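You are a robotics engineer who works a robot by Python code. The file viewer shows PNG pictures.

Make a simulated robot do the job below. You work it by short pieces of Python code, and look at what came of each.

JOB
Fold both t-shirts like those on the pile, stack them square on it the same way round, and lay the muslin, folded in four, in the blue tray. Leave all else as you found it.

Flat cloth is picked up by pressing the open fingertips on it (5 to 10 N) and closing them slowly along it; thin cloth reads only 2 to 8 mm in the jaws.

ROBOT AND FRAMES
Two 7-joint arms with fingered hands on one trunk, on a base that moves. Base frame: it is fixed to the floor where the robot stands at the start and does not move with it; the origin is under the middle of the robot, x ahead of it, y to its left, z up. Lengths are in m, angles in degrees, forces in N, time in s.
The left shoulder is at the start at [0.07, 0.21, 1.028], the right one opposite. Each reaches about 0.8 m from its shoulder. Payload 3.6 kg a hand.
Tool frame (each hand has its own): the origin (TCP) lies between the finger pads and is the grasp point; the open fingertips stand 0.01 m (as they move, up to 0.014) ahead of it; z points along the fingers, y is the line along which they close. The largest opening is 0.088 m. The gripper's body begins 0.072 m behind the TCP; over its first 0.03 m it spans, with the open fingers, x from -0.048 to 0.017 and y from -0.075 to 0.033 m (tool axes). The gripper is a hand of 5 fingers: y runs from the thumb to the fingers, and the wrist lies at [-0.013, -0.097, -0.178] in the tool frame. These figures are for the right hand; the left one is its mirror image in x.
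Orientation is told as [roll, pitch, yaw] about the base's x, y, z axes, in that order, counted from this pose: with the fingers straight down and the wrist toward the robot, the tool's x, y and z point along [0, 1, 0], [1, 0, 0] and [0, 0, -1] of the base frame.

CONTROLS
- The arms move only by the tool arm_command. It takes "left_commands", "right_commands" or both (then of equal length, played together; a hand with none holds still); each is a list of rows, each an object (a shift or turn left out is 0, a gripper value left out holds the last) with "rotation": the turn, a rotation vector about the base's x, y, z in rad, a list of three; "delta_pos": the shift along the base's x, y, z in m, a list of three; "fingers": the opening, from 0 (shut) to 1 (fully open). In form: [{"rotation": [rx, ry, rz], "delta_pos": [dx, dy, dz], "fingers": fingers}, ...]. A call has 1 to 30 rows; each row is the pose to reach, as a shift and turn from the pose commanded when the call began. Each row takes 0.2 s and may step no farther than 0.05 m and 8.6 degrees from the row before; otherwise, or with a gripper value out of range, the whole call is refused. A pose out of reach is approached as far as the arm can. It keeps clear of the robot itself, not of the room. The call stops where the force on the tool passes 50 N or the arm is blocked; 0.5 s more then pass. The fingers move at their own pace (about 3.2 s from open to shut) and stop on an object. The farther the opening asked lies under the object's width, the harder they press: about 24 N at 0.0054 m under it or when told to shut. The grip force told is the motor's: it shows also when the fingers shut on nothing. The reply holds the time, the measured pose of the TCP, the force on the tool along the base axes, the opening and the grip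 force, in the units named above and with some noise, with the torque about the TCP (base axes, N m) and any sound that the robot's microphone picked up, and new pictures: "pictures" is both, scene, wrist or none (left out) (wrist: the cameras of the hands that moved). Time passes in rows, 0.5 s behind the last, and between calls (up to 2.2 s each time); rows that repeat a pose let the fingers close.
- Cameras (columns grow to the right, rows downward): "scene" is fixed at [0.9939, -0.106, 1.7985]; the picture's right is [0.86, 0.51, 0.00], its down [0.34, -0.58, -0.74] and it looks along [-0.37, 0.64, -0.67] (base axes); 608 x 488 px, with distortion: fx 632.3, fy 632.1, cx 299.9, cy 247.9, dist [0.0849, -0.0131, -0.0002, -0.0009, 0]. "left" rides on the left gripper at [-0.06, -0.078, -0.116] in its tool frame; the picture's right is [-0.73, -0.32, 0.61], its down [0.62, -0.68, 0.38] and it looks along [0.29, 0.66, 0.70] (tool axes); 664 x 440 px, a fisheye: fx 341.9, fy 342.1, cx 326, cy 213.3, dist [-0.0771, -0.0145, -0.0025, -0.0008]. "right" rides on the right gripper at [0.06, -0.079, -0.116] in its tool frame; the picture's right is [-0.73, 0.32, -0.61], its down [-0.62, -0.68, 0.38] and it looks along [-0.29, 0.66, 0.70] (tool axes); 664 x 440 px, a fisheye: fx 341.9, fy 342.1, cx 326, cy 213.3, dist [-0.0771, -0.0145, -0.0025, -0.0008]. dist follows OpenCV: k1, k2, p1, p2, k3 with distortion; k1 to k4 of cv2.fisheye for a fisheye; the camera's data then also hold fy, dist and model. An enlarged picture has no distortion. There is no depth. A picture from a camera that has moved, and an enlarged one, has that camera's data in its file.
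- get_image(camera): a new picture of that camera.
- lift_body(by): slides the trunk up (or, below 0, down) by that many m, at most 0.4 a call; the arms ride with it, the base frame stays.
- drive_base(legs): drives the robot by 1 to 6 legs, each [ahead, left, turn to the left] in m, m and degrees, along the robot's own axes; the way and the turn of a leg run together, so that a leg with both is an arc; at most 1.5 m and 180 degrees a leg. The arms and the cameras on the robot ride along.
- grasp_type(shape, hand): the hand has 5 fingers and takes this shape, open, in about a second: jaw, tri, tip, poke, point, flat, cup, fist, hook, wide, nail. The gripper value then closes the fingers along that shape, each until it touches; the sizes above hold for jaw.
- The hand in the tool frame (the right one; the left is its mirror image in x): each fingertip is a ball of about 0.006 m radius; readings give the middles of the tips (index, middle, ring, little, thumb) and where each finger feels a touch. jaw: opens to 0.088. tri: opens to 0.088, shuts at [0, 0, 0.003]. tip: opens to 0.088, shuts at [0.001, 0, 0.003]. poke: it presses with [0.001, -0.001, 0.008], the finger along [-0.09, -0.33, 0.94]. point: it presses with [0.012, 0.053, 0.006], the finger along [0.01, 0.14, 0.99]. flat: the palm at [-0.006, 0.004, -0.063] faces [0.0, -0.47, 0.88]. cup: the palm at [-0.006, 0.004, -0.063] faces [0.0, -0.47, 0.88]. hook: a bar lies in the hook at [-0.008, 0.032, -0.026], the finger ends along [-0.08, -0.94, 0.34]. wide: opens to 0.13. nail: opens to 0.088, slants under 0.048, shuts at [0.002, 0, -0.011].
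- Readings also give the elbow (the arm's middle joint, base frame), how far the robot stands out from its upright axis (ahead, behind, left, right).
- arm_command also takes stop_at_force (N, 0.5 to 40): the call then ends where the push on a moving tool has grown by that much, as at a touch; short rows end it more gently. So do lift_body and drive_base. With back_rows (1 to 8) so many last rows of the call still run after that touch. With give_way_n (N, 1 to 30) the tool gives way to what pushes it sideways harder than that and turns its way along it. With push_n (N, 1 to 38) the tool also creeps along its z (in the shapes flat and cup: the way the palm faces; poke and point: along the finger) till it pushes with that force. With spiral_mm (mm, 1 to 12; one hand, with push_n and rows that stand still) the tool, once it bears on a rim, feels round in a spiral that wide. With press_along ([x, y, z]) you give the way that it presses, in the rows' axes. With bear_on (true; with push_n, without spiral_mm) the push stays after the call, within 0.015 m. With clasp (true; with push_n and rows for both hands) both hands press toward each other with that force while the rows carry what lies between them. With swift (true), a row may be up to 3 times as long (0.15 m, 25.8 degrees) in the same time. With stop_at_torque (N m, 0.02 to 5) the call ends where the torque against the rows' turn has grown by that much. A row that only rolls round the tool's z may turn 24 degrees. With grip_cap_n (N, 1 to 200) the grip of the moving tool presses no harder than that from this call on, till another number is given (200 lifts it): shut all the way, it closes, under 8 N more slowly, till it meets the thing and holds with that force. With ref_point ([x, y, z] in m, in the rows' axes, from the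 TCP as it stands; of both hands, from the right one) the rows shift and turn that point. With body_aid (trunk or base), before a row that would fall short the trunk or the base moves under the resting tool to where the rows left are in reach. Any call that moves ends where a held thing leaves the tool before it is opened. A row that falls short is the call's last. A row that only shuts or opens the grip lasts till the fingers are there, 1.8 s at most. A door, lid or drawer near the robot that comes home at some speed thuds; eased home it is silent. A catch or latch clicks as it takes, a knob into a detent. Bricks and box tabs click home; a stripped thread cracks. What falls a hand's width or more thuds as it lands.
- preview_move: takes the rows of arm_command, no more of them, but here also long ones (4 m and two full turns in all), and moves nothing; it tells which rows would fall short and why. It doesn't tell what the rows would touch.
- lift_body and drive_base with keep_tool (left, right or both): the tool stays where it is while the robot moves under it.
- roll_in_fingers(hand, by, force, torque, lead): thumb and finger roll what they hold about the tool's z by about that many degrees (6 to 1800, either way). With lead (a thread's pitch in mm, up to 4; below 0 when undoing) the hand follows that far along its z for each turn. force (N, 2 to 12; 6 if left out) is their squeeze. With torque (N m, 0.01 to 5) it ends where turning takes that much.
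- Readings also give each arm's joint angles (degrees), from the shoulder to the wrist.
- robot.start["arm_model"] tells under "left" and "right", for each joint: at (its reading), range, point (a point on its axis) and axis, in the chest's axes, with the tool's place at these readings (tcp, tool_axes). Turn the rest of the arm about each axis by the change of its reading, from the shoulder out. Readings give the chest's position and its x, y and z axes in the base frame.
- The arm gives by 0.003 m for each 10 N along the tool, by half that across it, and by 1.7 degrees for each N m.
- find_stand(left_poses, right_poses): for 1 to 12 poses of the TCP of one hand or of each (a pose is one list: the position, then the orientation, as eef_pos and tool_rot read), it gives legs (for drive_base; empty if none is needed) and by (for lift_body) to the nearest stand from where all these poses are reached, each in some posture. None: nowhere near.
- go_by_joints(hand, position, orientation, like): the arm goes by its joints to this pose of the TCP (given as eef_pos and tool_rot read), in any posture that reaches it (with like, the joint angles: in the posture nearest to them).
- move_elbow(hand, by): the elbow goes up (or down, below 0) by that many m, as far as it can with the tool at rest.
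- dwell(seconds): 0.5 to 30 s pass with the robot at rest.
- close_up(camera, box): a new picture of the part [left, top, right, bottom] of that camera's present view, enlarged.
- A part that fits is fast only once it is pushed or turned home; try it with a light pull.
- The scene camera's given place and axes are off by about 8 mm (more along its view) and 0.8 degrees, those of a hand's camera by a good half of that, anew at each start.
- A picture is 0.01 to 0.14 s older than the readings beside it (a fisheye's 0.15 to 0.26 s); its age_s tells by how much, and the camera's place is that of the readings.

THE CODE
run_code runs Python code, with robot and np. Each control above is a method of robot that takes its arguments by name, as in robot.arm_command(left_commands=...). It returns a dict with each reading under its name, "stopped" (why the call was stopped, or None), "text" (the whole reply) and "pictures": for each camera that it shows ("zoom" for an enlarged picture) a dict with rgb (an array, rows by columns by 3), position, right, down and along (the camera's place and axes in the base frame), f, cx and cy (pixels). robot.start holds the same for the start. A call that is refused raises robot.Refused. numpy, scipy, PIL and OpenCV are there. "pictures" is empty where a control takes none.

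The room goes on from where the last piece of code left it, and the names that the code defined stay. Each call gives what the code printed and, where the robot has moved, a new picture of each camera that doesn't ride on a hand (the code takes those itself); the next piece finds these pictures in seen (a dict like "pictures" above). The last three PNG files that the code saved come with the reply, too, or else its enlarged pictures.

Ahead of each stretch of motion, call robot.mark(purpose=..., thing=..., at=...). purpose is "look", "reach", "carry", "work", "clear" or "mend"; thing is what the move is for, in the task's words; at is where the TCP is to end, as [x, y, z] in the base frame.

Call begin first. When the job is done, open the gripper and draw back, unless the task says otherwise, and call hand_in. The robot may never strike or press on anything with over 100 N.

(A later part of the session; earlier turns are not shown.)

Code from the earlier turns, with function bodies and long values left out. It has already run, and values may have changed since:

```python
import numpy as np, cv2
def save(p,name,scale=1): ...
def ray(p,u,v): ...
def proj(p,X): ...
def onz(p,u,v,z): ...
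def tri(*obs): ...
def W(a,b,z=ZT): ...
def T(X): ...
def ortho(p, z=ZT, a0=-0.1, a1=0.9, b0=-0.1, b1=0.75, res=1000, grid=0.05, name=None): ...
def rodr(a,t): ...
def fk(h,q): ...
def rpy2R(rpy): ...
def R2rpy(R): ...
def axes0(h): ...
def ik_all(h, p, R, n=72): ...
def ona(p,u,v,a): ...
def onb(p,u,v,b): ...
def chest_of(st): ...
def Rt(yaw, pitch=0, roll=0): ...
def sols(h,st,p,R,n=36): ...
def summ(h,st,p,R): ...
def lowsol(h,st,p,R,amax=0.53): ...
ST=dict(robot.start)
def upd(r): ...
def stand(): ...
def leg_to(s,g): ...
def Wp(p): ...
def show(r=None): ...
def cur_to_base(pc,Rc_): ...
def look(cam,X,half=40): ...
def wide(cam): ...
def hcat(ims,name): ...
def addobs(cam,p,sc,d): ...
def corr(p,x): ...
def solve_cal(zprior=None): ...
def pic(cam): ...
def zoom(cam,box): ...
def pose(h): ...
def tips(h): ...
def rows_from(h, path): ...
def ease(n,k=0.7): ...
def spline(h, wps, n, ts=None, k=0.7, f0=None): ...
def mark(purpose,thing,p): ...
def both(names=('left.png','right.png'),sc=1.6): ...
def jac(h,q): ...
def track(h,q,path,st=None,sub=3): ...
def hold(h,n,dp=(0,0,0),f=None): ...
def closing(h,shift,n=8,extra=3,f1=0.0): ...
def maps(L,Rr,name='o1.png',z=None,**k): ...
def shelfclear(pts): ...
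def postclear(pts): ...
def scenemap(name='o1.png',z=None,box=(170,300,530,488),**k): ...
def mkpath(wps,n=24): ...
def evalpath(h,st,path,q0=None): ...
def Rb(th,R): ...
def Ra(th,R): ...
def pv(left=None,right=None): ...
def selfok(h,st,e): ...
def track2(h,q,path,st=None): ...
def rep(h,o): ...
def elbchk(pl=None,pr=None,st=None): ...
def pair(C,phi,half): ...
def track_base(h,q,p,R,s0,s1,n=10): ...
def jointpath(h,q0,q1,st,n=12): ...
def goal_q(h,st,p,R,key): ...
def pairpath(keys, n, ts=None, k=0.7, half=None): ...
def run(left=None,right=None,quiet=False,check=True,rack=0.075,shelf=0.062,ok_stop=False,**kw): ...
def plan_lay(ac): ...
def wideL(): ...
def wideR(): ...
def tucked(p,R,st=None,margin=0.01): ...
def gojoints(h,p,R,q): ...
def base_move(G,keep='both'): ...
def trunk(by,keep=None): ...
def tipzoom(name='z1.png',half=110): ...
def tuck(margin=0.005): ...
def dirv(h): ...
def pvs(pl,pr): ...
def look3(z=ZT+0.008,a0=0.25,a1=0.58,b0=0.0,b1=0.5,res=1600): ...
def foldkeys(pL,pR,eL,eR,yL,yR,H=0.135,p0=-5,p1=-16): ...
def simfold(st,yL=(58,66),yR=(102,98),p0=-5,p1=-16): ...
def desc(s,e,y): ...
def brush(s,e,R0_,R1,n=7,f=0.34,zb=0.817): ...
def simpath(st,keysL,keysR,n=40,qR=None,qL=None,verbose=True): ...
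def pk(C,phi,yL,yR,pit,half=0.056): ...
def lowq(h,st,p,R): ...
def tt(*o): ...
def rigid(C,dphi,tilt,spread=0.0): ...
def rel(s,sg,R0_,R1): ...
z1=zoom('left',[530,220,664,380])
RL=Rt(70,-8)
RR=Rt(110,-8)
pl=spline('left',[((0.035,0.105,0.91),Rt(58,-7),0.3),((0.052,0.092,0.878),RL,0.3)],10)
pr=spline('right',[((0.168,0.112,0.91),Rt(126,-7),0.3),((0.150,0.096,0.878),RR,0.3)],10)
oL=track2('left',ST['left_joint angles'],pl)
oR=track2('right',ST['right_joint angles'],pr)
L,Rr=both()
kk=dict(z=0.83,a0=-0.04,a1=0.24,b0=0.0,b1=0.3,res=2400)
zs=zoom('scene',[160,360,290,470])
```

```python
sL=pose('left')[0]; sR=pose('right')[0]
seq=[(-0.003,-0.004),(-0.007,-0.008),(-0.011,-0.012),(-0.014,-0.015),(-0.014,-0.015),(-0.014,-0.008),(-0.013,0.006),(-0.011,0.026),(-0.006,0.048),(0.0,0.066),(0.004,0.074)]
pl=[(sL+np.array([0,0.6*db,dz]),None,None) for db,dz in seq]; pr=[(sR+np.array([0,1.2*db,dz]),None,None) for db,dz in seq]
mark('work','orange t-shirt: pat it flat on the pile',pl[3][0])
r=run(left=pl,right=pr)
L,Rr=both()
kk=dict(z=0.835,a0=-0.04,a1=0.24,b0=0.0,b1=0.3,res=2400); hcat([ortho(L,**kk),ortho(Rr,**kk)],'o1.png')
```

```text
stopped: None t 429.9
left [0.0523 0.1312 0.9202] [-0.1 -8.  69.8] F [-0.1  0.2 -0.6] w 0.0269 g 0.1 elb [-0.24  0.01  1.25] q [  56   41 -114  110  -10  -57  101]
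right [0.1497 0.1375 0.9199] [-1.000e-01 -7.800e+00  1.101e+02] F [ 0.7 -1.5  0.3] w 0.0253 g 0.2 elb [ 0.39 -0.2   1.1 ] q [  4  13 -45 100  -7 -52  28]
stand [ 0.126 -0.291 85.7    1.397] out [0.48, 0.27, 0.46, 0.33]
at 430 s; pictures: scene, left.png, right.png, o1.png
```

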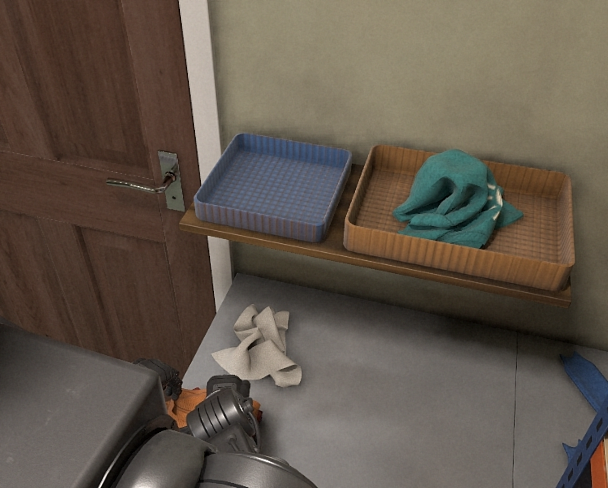

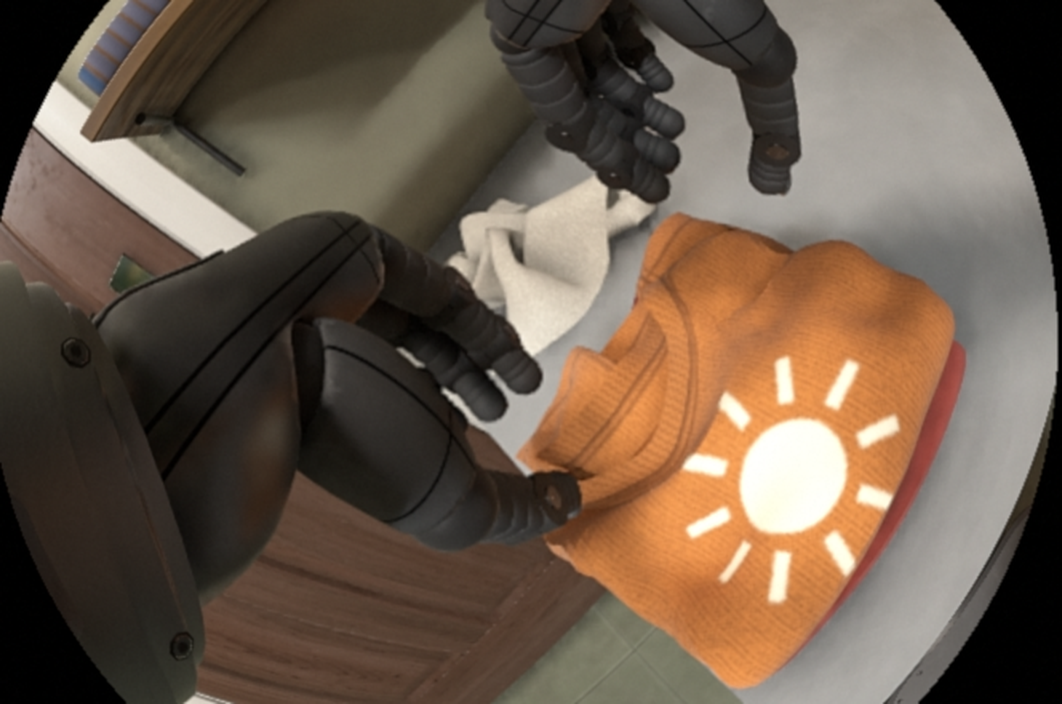

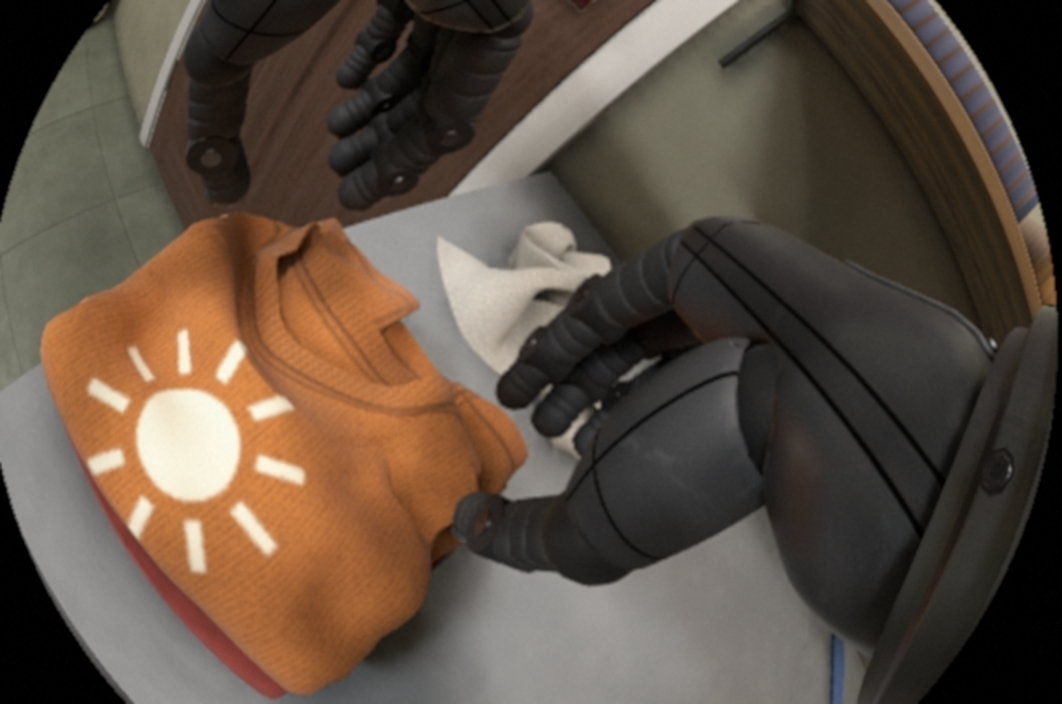

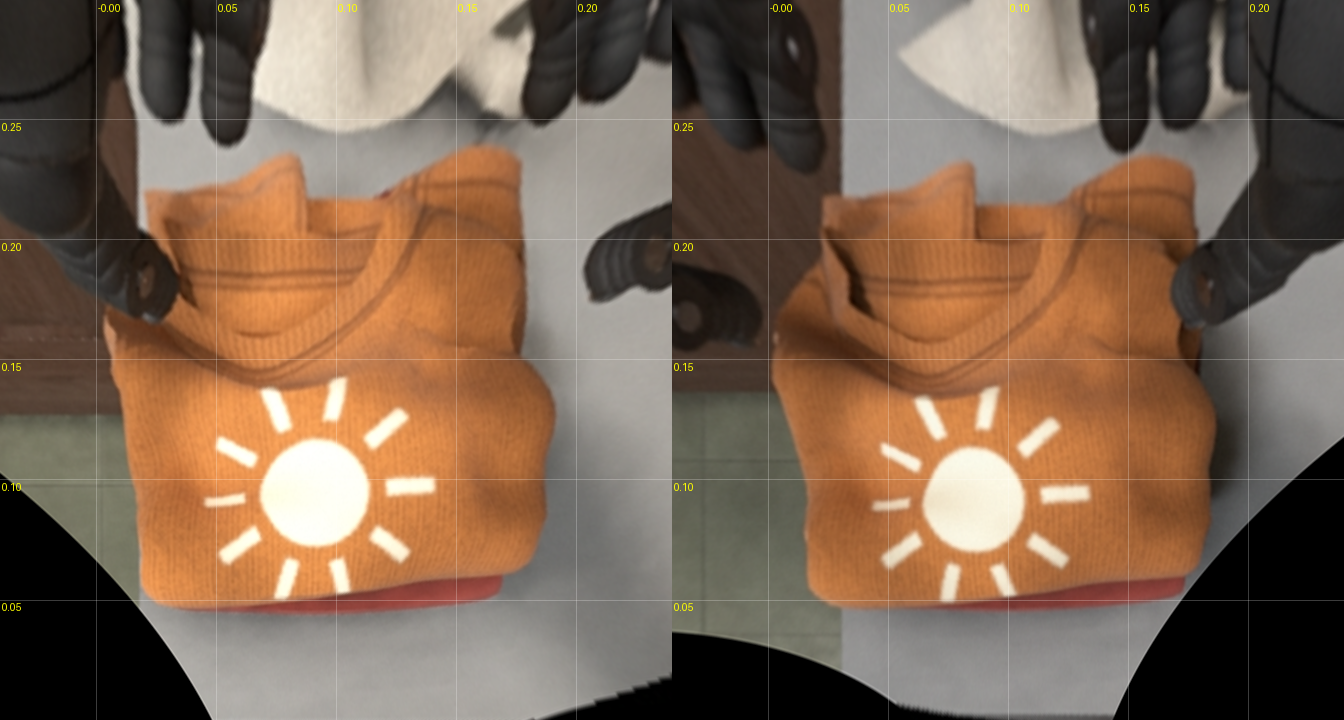

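```python
zs=zoom('scene',[380,135,535,265]); save(zs,'z1.png',2.0)
zs2=zoom('scene',[385,175,470,260]); save(zs2,'z2.png',1.6)
zs3=zoom('scene',[445,170,530,255]); save(zs3,'z3.png',1.6)
```

```text
at 430 s; pictures: z1.png, z2.png, z3.png
```

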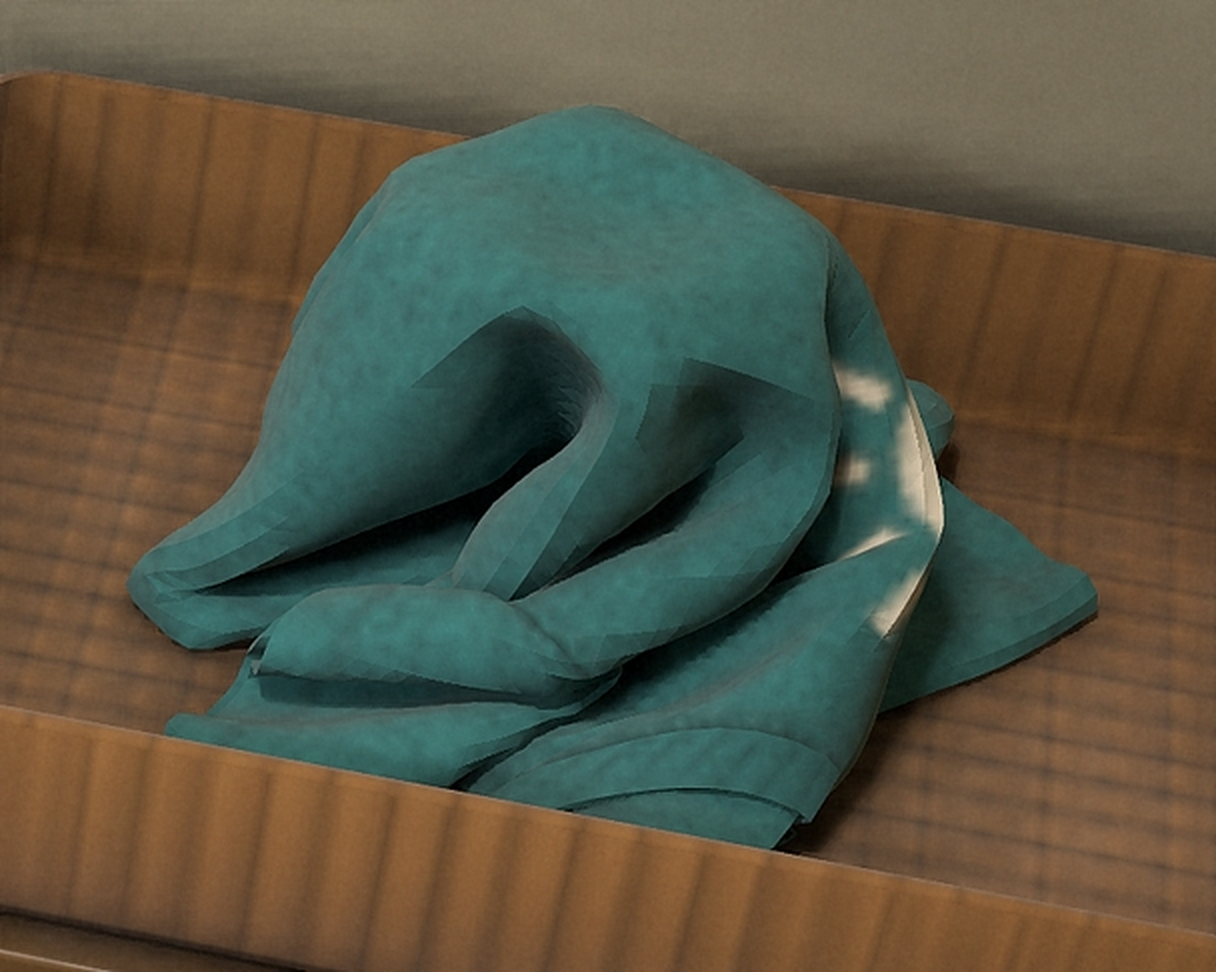

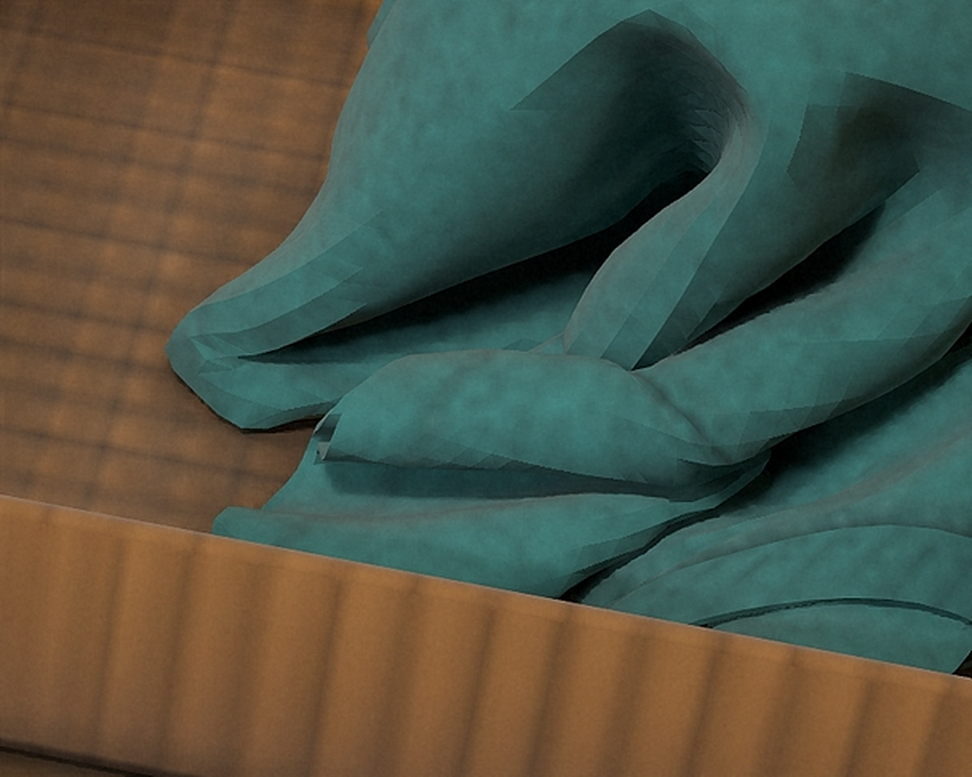

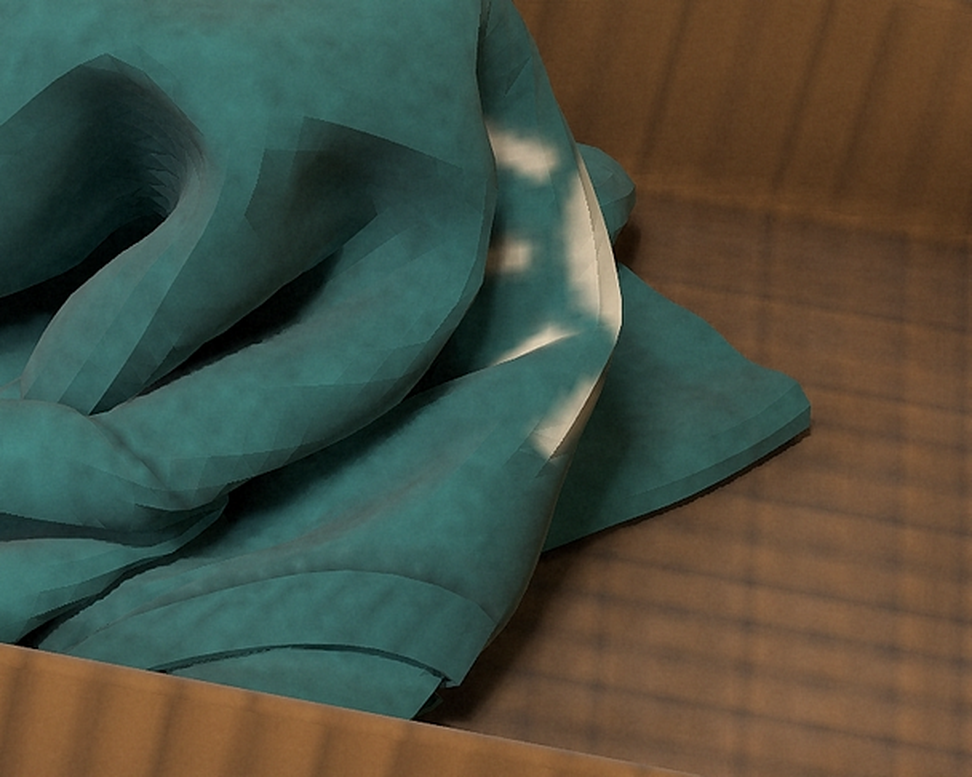

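```python
for nm,(u,v),z in [('left tip',(135,590),1.145),('sleeveL tip',(170,720),1.14),('cuff top',(262,650),1.16),('collar R tip',(805,820),1.145),('collar front',(700,730),1.15),('sleeveR tip',(1095,600),1.135),('back bump',(945,410),1.145),('dome',(600,200),1.235)]:
    print(nm,np.round(T(onz(zs,u/2,v/2,z)),3))
mark('reach','teal t-shirt: stand before the brown tray',(0.36,0.42,1.16))
base_move((0.243,-0.235,87.8),keep=None); print(stand(),pose('left')[0],pose('right')[0])
for yl,pit in ((45,-10),(45,-20),(30,-15),(60,-20)):
    pl=spline('left',[((0.19,0.19,1.12),Rt(55,-20),None),((0.25,0.27,1.28),Rt(yl,pit-10),None),((0.33,0.40,1.29),Rt(yl,pit),0.4)],20)
    oL=track2('left',ST['left_joint angles'],pl); rep('left',oL); print(pvs(pl,None))
```

```text
left tip [0.349 0.439 1.145]
sleeveL tip [0.363 0.404 1.14 ]
cuff top [0.38  0.408 1.16 ]
collar R tip [0.496 0.404 1.145]
collar front [0.472 0.421 1.15 ]
sleeveR tip [0.555 0.51  1.135]
back bump [0.518 0.558 1.145]
dome [0.43  0.483 1.235]
(np.float64(0.2436), np.float64(-0.2314), 87.7, 1.3968) [0.1531 0.1834 0.92  ] [0.2503 0.1929 0.9198]
  left shelf 0.224 rack 0.411 q6 -57 q4 73..138 flags [] end [ 106   14 -107   73   94  -37   21] [0.   0.14 1.48]
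every row is in reach
  left shelf 0.212 rack 0.417 q6 -57 q4 82..139 flags [] end [ 113   16 -119   82   81  -19   41] [-0.01  0.13  1.5 ]
every row is in reach
  left shelf 0.217 rack 0.436 q6 -57 q4 70..138 flags [] end [ 124    2 -147   70   23   23  112] [0.05 0.11 1.55]
every row is in reach
  left shelf 0.215 rack 0.391 q6 -60 q4 86..140 flags [] end [ 101   18 -100   86   53  -45   62] [-0.02  0.14  1.45]
every row is in reach
at 432 s; pictures: scene
```

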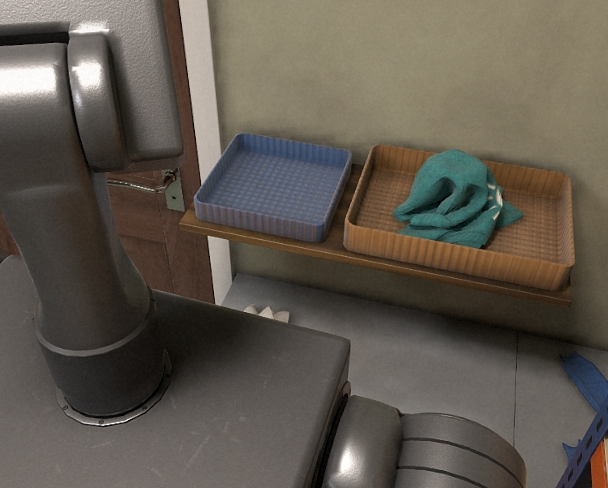

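```python
pl=spline('left',[((0.18,0.185,1.10),Rt(58,-20),None),((0.25,0.26,1.27),Rt(55,-30),None),((0.345,0.40,1.285),Rt(50,-15),0.4)],18)
mark('reach','teal t-shirt in the brown tray',(0.345,0.40,1.285))
r=run(left=pl)
L=pic('left'); save(L,'left.png',1.6)
z1=zoom('left',[290,150,530,390]); save(z1,'z1.png',1.7)
```

```text
Traceback (most recent call last):
  File "code172", line 3, in <module>
    r=run(left=pl)
  File "code62", line 19, in run
    r=upd(robot.arm_command(**a,**kw))
          ~~~~~~~~~~~~~~~~~^^^^^^^^^^
Refused: row 9 steps farther than a row can; nothing moved
at 432 s; pictures: scene
```

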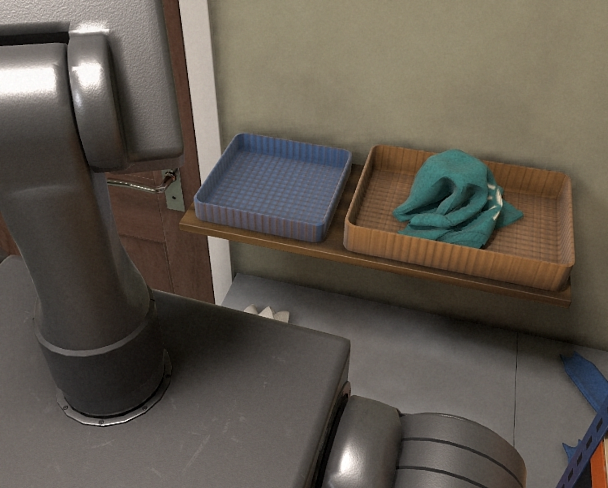

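```python
pl=spline('left',[((0.18,0.185,1.10),Rt(58,-20),None),((0.25,0.26,1.27),Rt(55,-30),None),((0.345,0.40,1.285),Rt(50,-15),0.4)],22)
r=run(left=pl)
L=pic('left'); save(L,'left.png',1.6)
z1=zoom('left',[290,150,530,390]); save(z1,'z1.png',1.7)
```

```text
stopped: None t 437.2
left [0.3459 0.4006 1.2847] [  0.1 -14.9  49.9] F [-0.1  0.2 -1.3] w 0.0337 g 0.0 elb [-0.    0.14  1.46] q [ 104   14 -104   78   74  -38   41]
right [0.2515 0.1934 0.9195] [  0.   -7.8 112.1] F [ 0.9 -0.9  0.1] w 0.0253 g 0.1 elb [ 0.51 -0.13  1.1 ] q [  4  13 -45 100  -8 -52  28]
stand [ 0.244 -0.231 87.7    1.397] out [0.69, 0.27, 0.33, 0.33]
at 437 s; pictures: scene, left.png, z1.png
```

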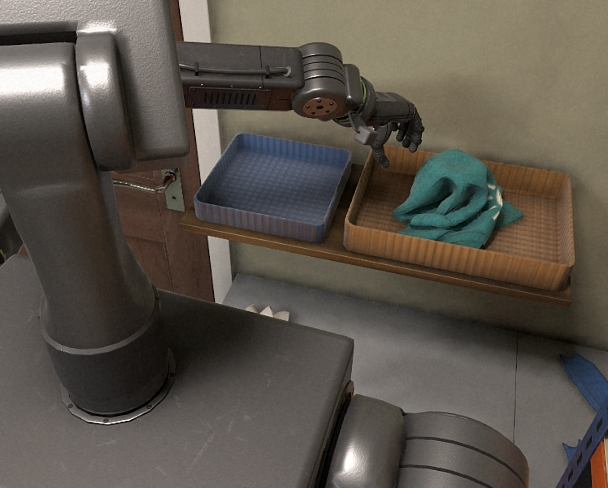

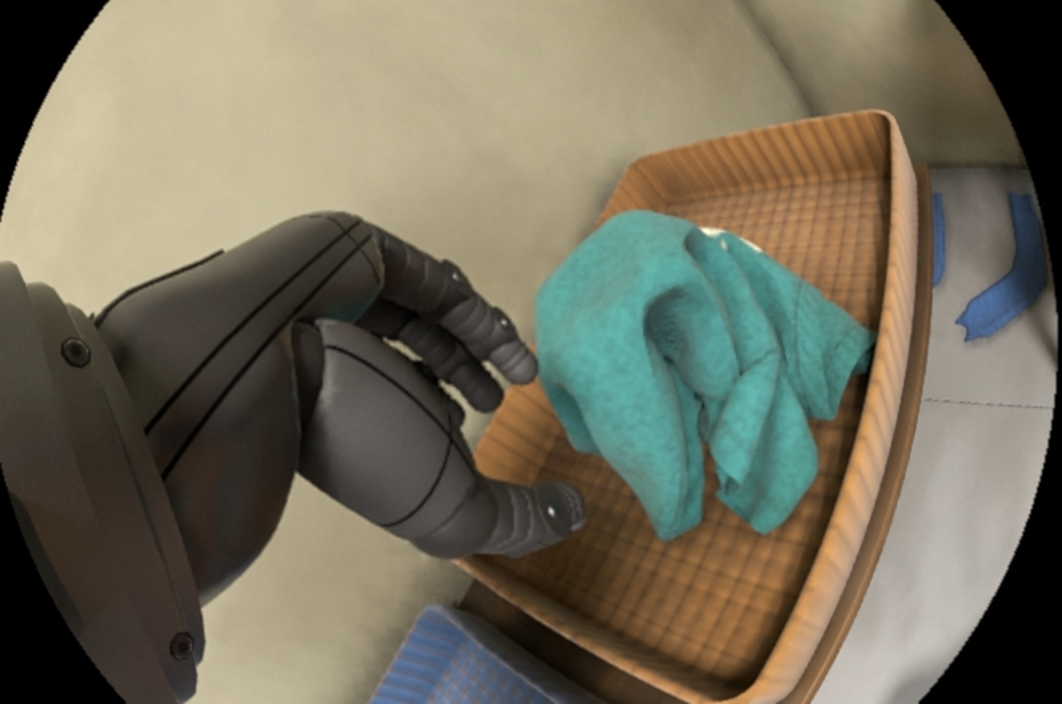

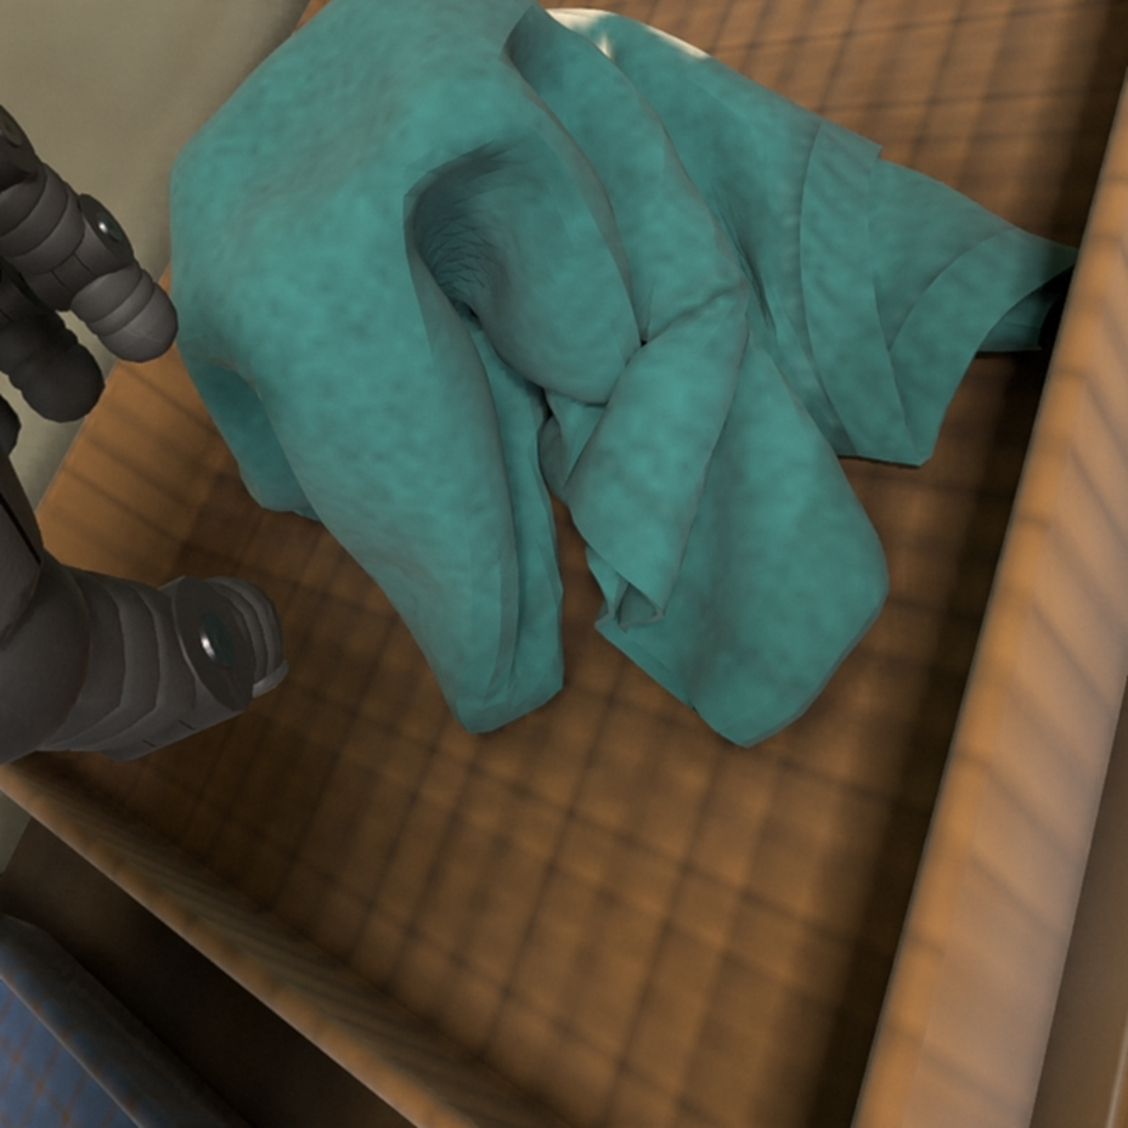

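```python
zs=zoom('scene',[380,135,535,265])
print('tip',tt((z1,745/1.7,745/1.7),(zs,168/2,722/2)))
print('cuff curl',tt((z1,662/1.7,615/1.7),(zs,255/2,672/2)))
print('left lobe',tt((z1,475/1.7,732/1.7),(zs,130/2,585/2)))
for nm,(u,v) in [('tip',(745,745)),('top edge',(885,590)),('cuff',(600,625)),('collar tip',(925,462))]:
    print(nm,[np.round(T(onz(z1,u/1.7,v/1.7,z)),3) for z in (1.132,1.14,1.15)])
for (u,v) in [(745,703),(800,570),(870,350),(893,125),(600,625),(460,560)]:
    print('rim',[np.round(T(onz(L,u/1.6,v/1.6,z)),3) for z in (1.175,1.185)])
for (u,v) in [(725,675),(790,520),(850,350)]: print('floor edge',np.round(T(onz(L,u/1.6,v/1.6,1.13)),3))
sc=pic('scene'); TRAY0=sc
```

```text
tip (array([0.362, 0.383, 1.156]), [0.0026, 0.0026])
cuff curl (array([0.378, 0.404, 1.157]), [0.0011, 0.0011])
left lobe (array([0.346, 0.443, 1.142]), [0.0019, 0.0019])
tip [array([0.364, 0.393, 1.132]), array([0.362, 0.389, 1.14 ]), array([0.36 , 0.384, 1.15 ])]
top edge [array([0.401, 0.377, 1.132]), array([0.398, 0.374, 1.14 ]), array([0.395, 0.37 , 1.15 ])]
cuff [array([0.378, 0.43 , 1.132]), array([0.376, 0.425, 1.14 ]), array([0.374, 0.419, 1.15 ])]
collar tip [array([0.429, 0.377, 1.132]), array([0.425, 0.374, 1.14 ]), array([0.421, 0.37 , 1.15 ])]
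rim [array([0.289, 0.345, 1.175]), array([0.29 , 0.342, 1.185])]
rim [array([0.345, 0.351, 1.175]), array([0.344, 0.347, 1.185])]
rim [array([0.444, 0.349, 1.175]), array([0.438, 0.346, 1.185])]
rim [array([0.608, 0.344, 1.175]), array([0.594, 0.341, 1.185])]
rim [array([0.293, 0.43 , 1.175]), array([0.294, 0.423, 1.185])]
rim [array([0.283, 0.548, 1.175]), array([0.285, 0.534, 1.185])]
floor edge [0.291 0.378 1.13 ]
floor edge [0.374 0.383 1.13 ]
floor edge [0.471 0.378 1.13 ]
at 437 s; pictures: 747_zoom.png
```

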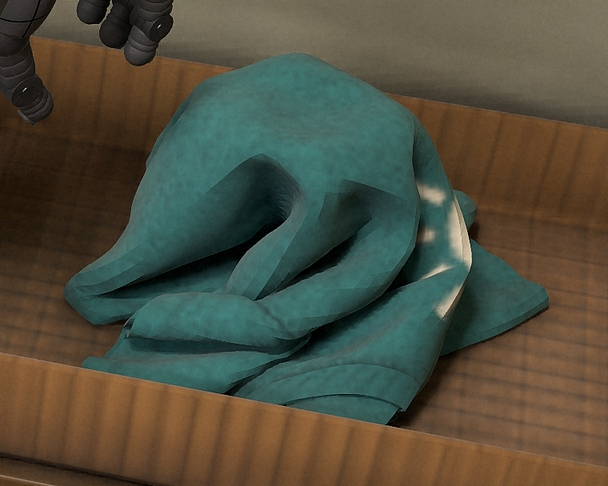

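```python
print(stand()); print(pose('left')); print(pose('right'))
S=pic('scene'); L=pic('left'); 
save(S,'s.png',1.6); save(L,'l.png',1.6)
```

```text
(np.float64(0.2436), np.float64(-0.2314), 87.7, 1.3967)
(array([0.3459, 0.4006, 1.2847]), array([[-0.76520931,  0.62246567,  0.16429002],
       [ 0.64377937,  0.73920174,  0.19781028],
       [ 0.00168664,  0.25713279, -0.96637461]]))
(array([0.2515, 0.1934, 0.9195]), array([[-9.26528631e-01, -3.72743376e-01, -5.10594912e-02],
       [-3.76224263e-01,  9.17956240e-01,  1.25744364e-01],
       [-6.93889390e-18,  1.35715572e-01, -9.90747840e-01]]))
at 437 s; pictures: s.png, l.png
```

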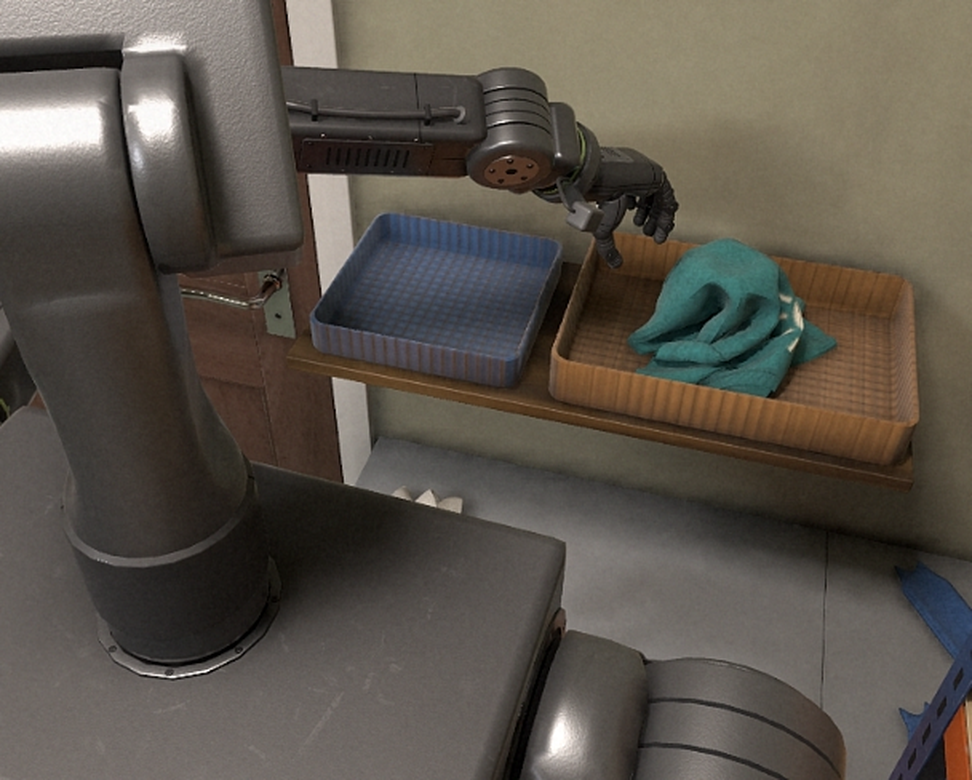

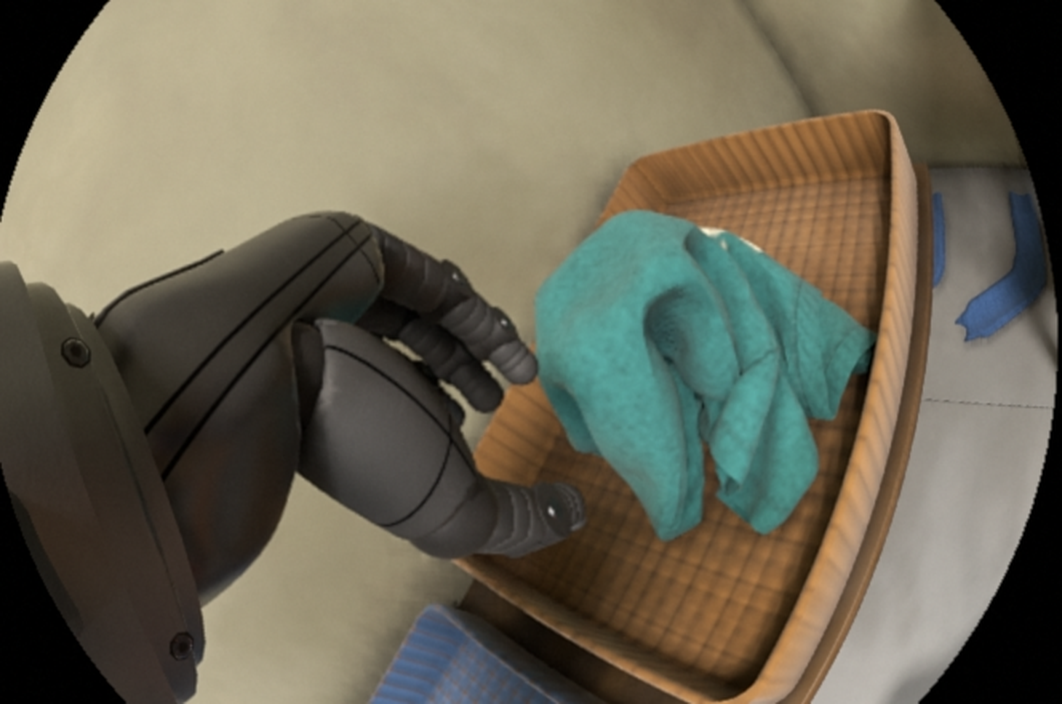

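```python
Z=zoom('left',[400,200,560,360]); save(Z,'z.png',1.6)
```

```text
at 437 s; pictures: z.png
```

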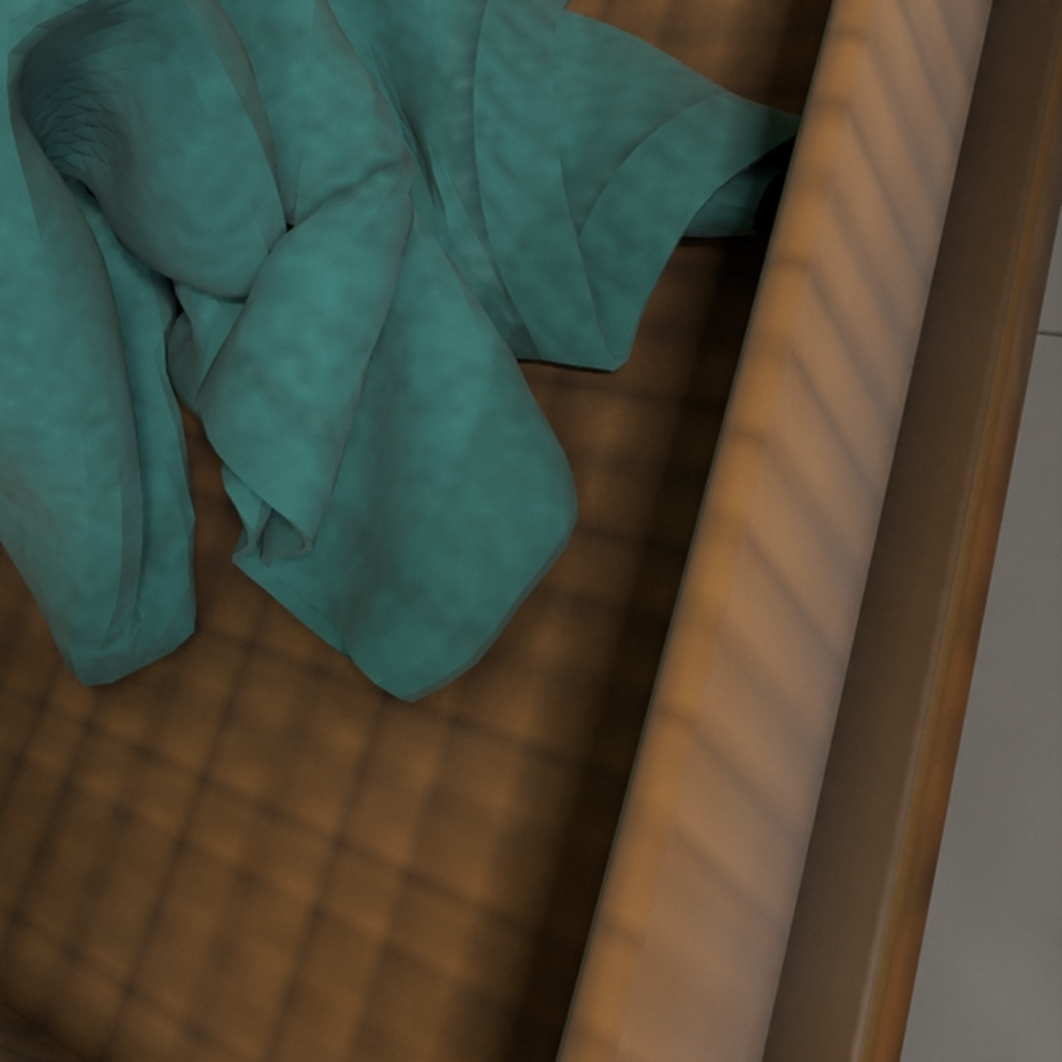

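```python
ortho(Z,z=1.145,a0=0.30,a1=0.48,b0=0.33,b1=0.48,res=5000,grid=0.01,name='o1.png')
print(np.round(T(Z['position']),3))
```

```text
[0.321 0.279 1.377]
at 437 s; pictures: o1.png
```

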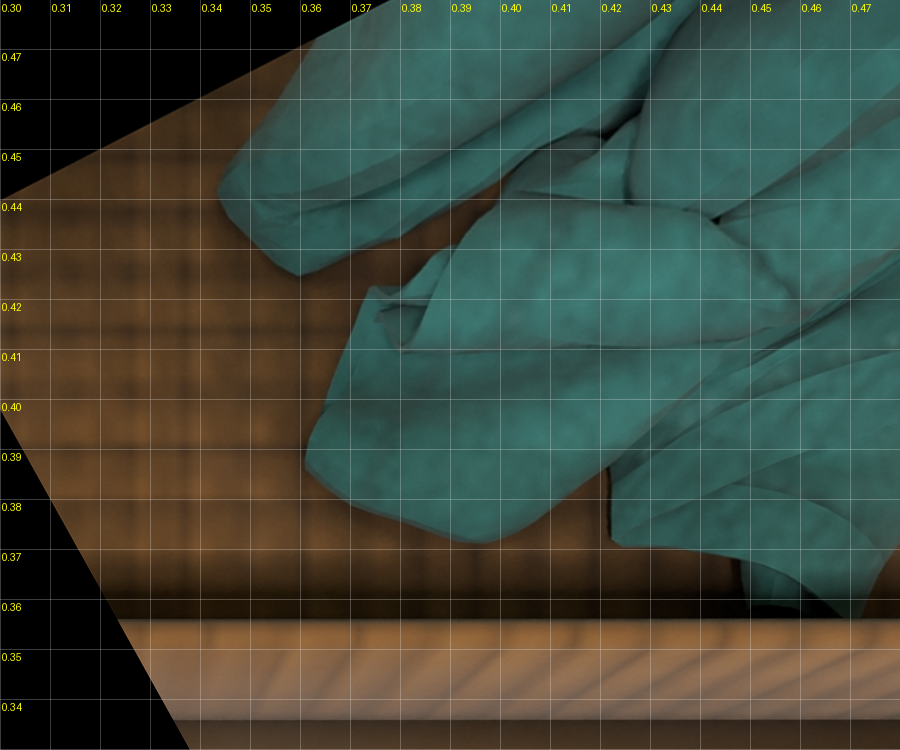

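```python
for yaw,pit,roll in((10,-8,0),(15,-8,0),(20,-8,0),(10,-8,-8),(10,-8,8)):
    R=Rt(yaw,pit,roll); d=np.array([np.cos(np.radians(yaw)),np.sin(np.radians(yaw)),0])
    c=np.array([0.362,0.386,0])+d*0.010
    pl=spline('left',[(c+[-0.004,0,1.215],R,0.33),(c+[0,0,1.150],R,0.33)],12)
    print(yaw,pit,roll,np.round(c,3),np.round(R[:,2],2)); rep('left',track2('left',ST['left_joint angles'],pl)); print(pvs(pl,None))
print(ST['left_joint angles']); print([ (j['range']) for j in robot.start['arm_model']['left']['joints']] if 'joints' in robot.start['arm_model']['left'] else robot.start['arm_model']['left'])
print(np.round(ST['left_fingertips'],3))
```

```text
10 -8 0 [0.372 0.388 0.   ] [ 0.14  0.02 -0.99]
  left shelf 0.094 rack 0.394 q6 -55 q4 41..77 flags [] end [ 79   0 -85  41 113 -52 -51] [0.08 0.15 1.34]
every row is in reach
15 -8 0 [0.372 0.389 0.   ] [ 0.13  0.04 -0.99]
  left shelf 0.094 rack 0.393 q6 -50 q4 46..77 flags [] end [ 80   3 -88  46 110 -47 -41] [0.06 0.15 1.35]
every row is in reach
20 -8 0 [0.371 0.389 0.   ] [ 0.13  0.05 -0.99]
  left shelf 0.094 rack 0.393 q6 -46 q4 51..77 flags [] end [ 81   5 -91  51 106 -42 -32] [0.05 0.15 1.35]
every row is in reach
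10 -8 -8 [0.372 0.388 0.   ] [ 0.16 -0.11 -0.98]
  left shelf 0.091 rack 0.394 q6 -66 q4 11..76 flags [] end [ 80 -13 -79  11 120 -66 -64] [0.14 0.13 1.35]
every row is in reach
10 -8 8 [0.372 0.388 0.   ] [ 0.11  0.16 -0.98]
  left shelf 0.094 rack 0.393 q6 -46 q4 54..77 flags [] end [ 81   5 -91  54 106 -42 -42] [0.05 0.15 1.35]
every row is in reach
[103.5, 14.1, -103.5, 78.1, 73.6, -37.7, 40.6]
{'at': [-58.3, 71.35, 85.03, 126.63, 85.35, -80.92, 18.21], 'range': [[-66.0, 170.0], [-23.0, 147.0], [-147.0, 147.0], [2.0, 144.0], [-164.0, 164.0], [-81.0, 81.0], [-172.0, 172.0]], 'point': [[0.0683, 0.1405, 0.0005], [0.0683, 0.2085, 0.0006], [0.0433, 0.2957, -0.0147], [0.0096, 0.5085, -0.0382], [0.0965, 0.5072, 0.0063], [0.2634, 0.4457, 0.0935], [0.2966, 0.4458, 0.0496]], 'axis': [[0.0, -1.0, -0.0018], [0.527, 0.0015, -0.8499], [0.2717, -0.9478, 0.1668], [0.4552, -0.0261, -0.89], [-0.8426, 0.3104, -0.4401], [-0.2499, -0.9492, -0.191], [-0.6041, -0.0013, 0.7969]], 'slides': [False, False, False, False, False, False, False], 'tcp': [0.3607, 0.4335, -0.0841], 'tool_axes': [[0.001, 1.0, 0.0024], [1.0, -0.001, 0.0028], [0.0028, 0.0024, -1.0]]}
[[-0.005  0.023  0.004]
 [ 0.01   0.023  0.004]
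 [ 0.023  0.024  0.   ]
 [ 0.036  0.025 -0.01 ]
 [-0.    -0.023  0.002]]
at 437 s; pictures: scene
```

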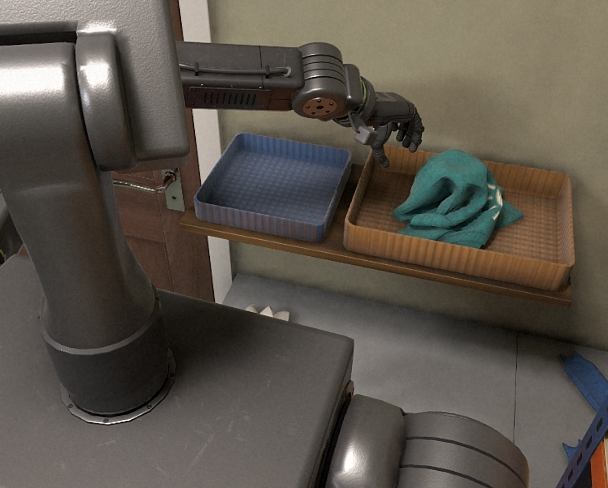

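```python
R=Rt(15,-8); c=np.array([0.3715,0.3885,0])
mark('reach','teal t-shirt (sleeve tip)',c+[0,0,1.145])
pl=spline('left',[(c+[-0.006,0.001,1.225],Rt(20,-9),0.35),(c+[0,0,1.180],R,0.33)],9)
run(left=pl)
L=pic('left'); save(L,'l.png',1.6); Z2=zoom('left',[250,180,450,380]); save(Z2,'z.png',1.4); print(np.round(tips('left'),3))
```

```text
stopped: None t 439.6
left [0.371  0.3884 1.1798] [-0.3 -8.2 15.2] F [ 0.1  0.2 -0.4] w 0.0284 g 0.0 elb [0.05 0.15 1.36] q [ 83   4 -87  50 108 -48 -37]
right [0.2516 0.1934 0.9196] [ -0.   -7.9 112.1] F [ 1.  -0.9  0.2] w 0.0253 g 0.0 elb [ 0.51 -0.13  1.1 ] q [  4  13 -45 100  -8 -52  28]
stand [ 0.244 -0.231 87.7    1.396] out [0.68, 0.27, 0.27, 0.33]
[[0.393 0.389 1.179]
 [0.389 0.403 1.179]
 [0.386 0.416 1.183]
 [0.382 0.429 1.193]
 [0.351 0.383 1.174]]
at 440 s; pictures: scene, l.png, z.png
```

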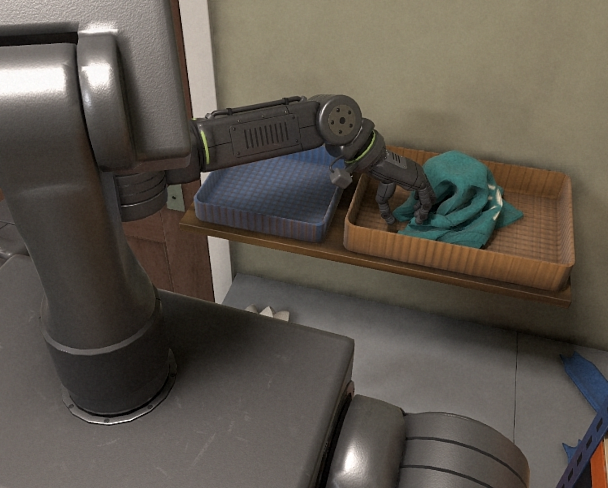

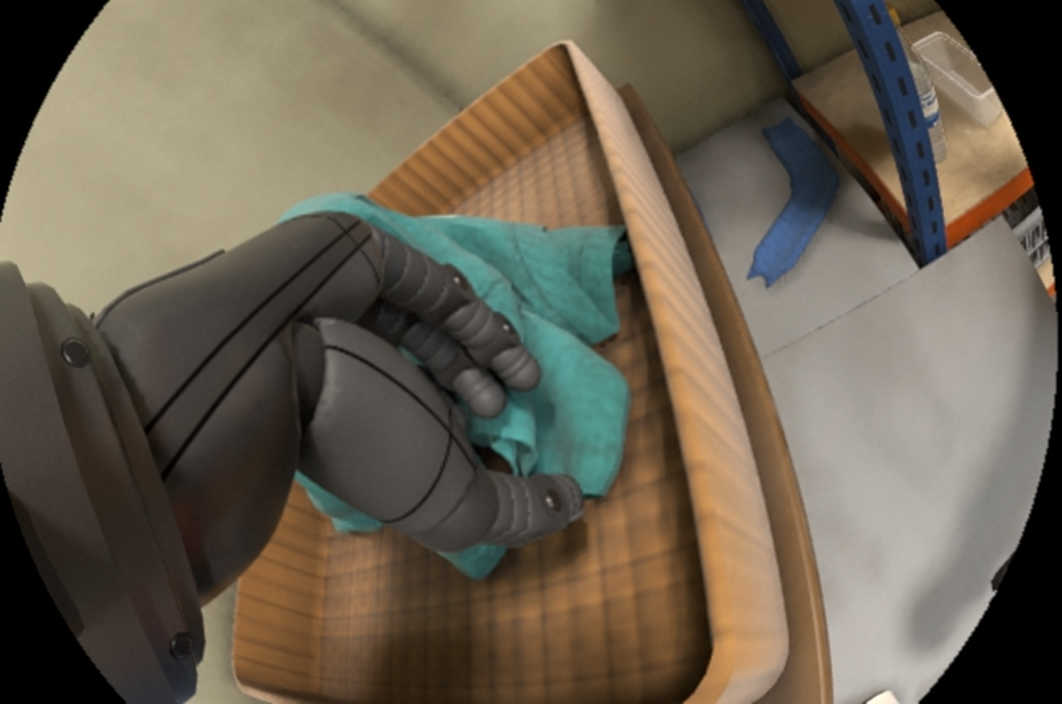

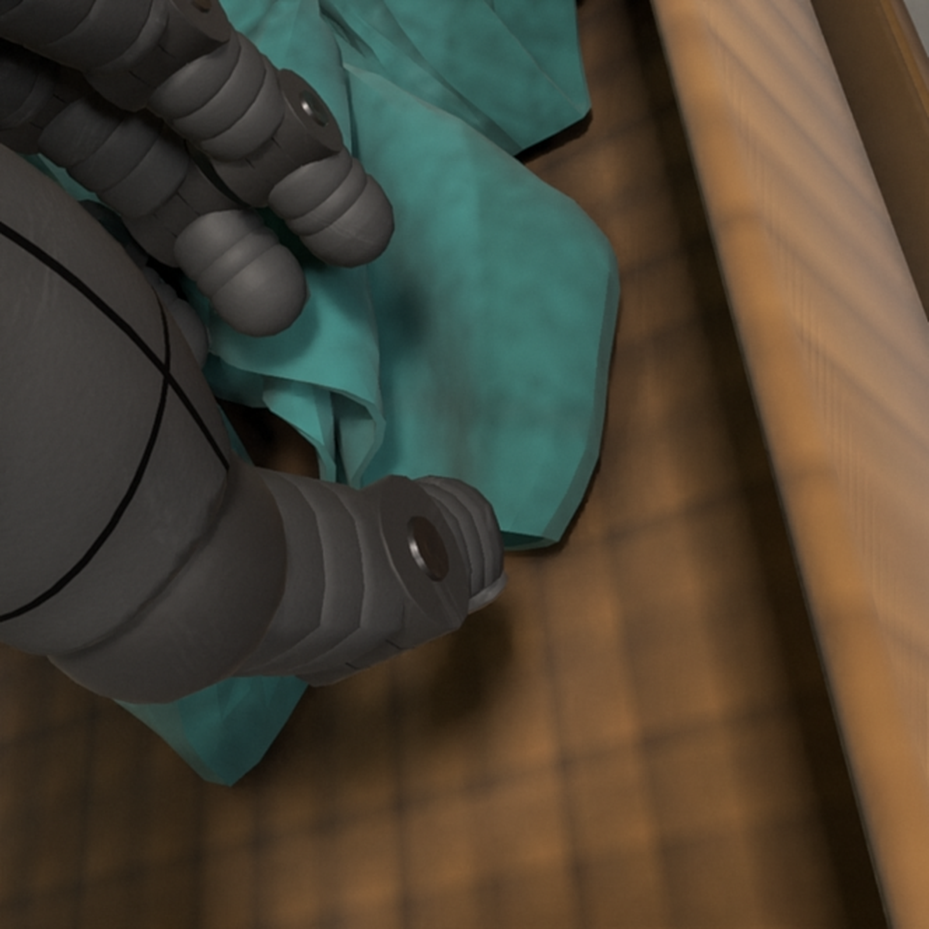

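```python
print(Z['rgb'].shape,Z2['rgb'].shape)
s1=1.6; s2=1.4
print('tip',tt((Z,412/s1,701/s1),(Z2,558/s2,543/s2)))
print('edge',tt((Z,577/s1,505/s1),(Z2,618/s2,265/s2)))
print('collar tip',tt((Z,615/s1,370/s1),(Z2,590/s2,113/s2)))
print('sausage',tt((Z,311/s1,548/s1),(Z2,383/s2,420/s2)))
print('lobe',tt((Z,92/s1,686/s1),(Z2,231/s2,785/s2)))
hcat([ortho(Z,z=1.132,a0=0.31,a1=0.44,b0=0.34,b1=0.46,res=5000,grid=0.01),ortho(Z2,z=1.132,a0=0.31,a1=0.44,b0=0.34,b1=0.46,res=5000,grid=0.01)],'o1.png')
```

```text
(664, 664, 3) (664, 664, 3)
tip (array([0.362, 0.389, 1.142]), [0.0007, 0.0007])
edge (array([0.402, 0.377, 1.134]), [0.0006, 0.0006])
collar tip (array([0.424, 0.373, 1.142]), [0.0001, 0.0001])
sausage (array([0.376, 0.402, 1.16 ]), [0.0004, 0.0004])
lobe (array([0.343, 0.44 , 1.146]), [0.0011, 0.0011])
at 440 s; pictures: o1.png
```

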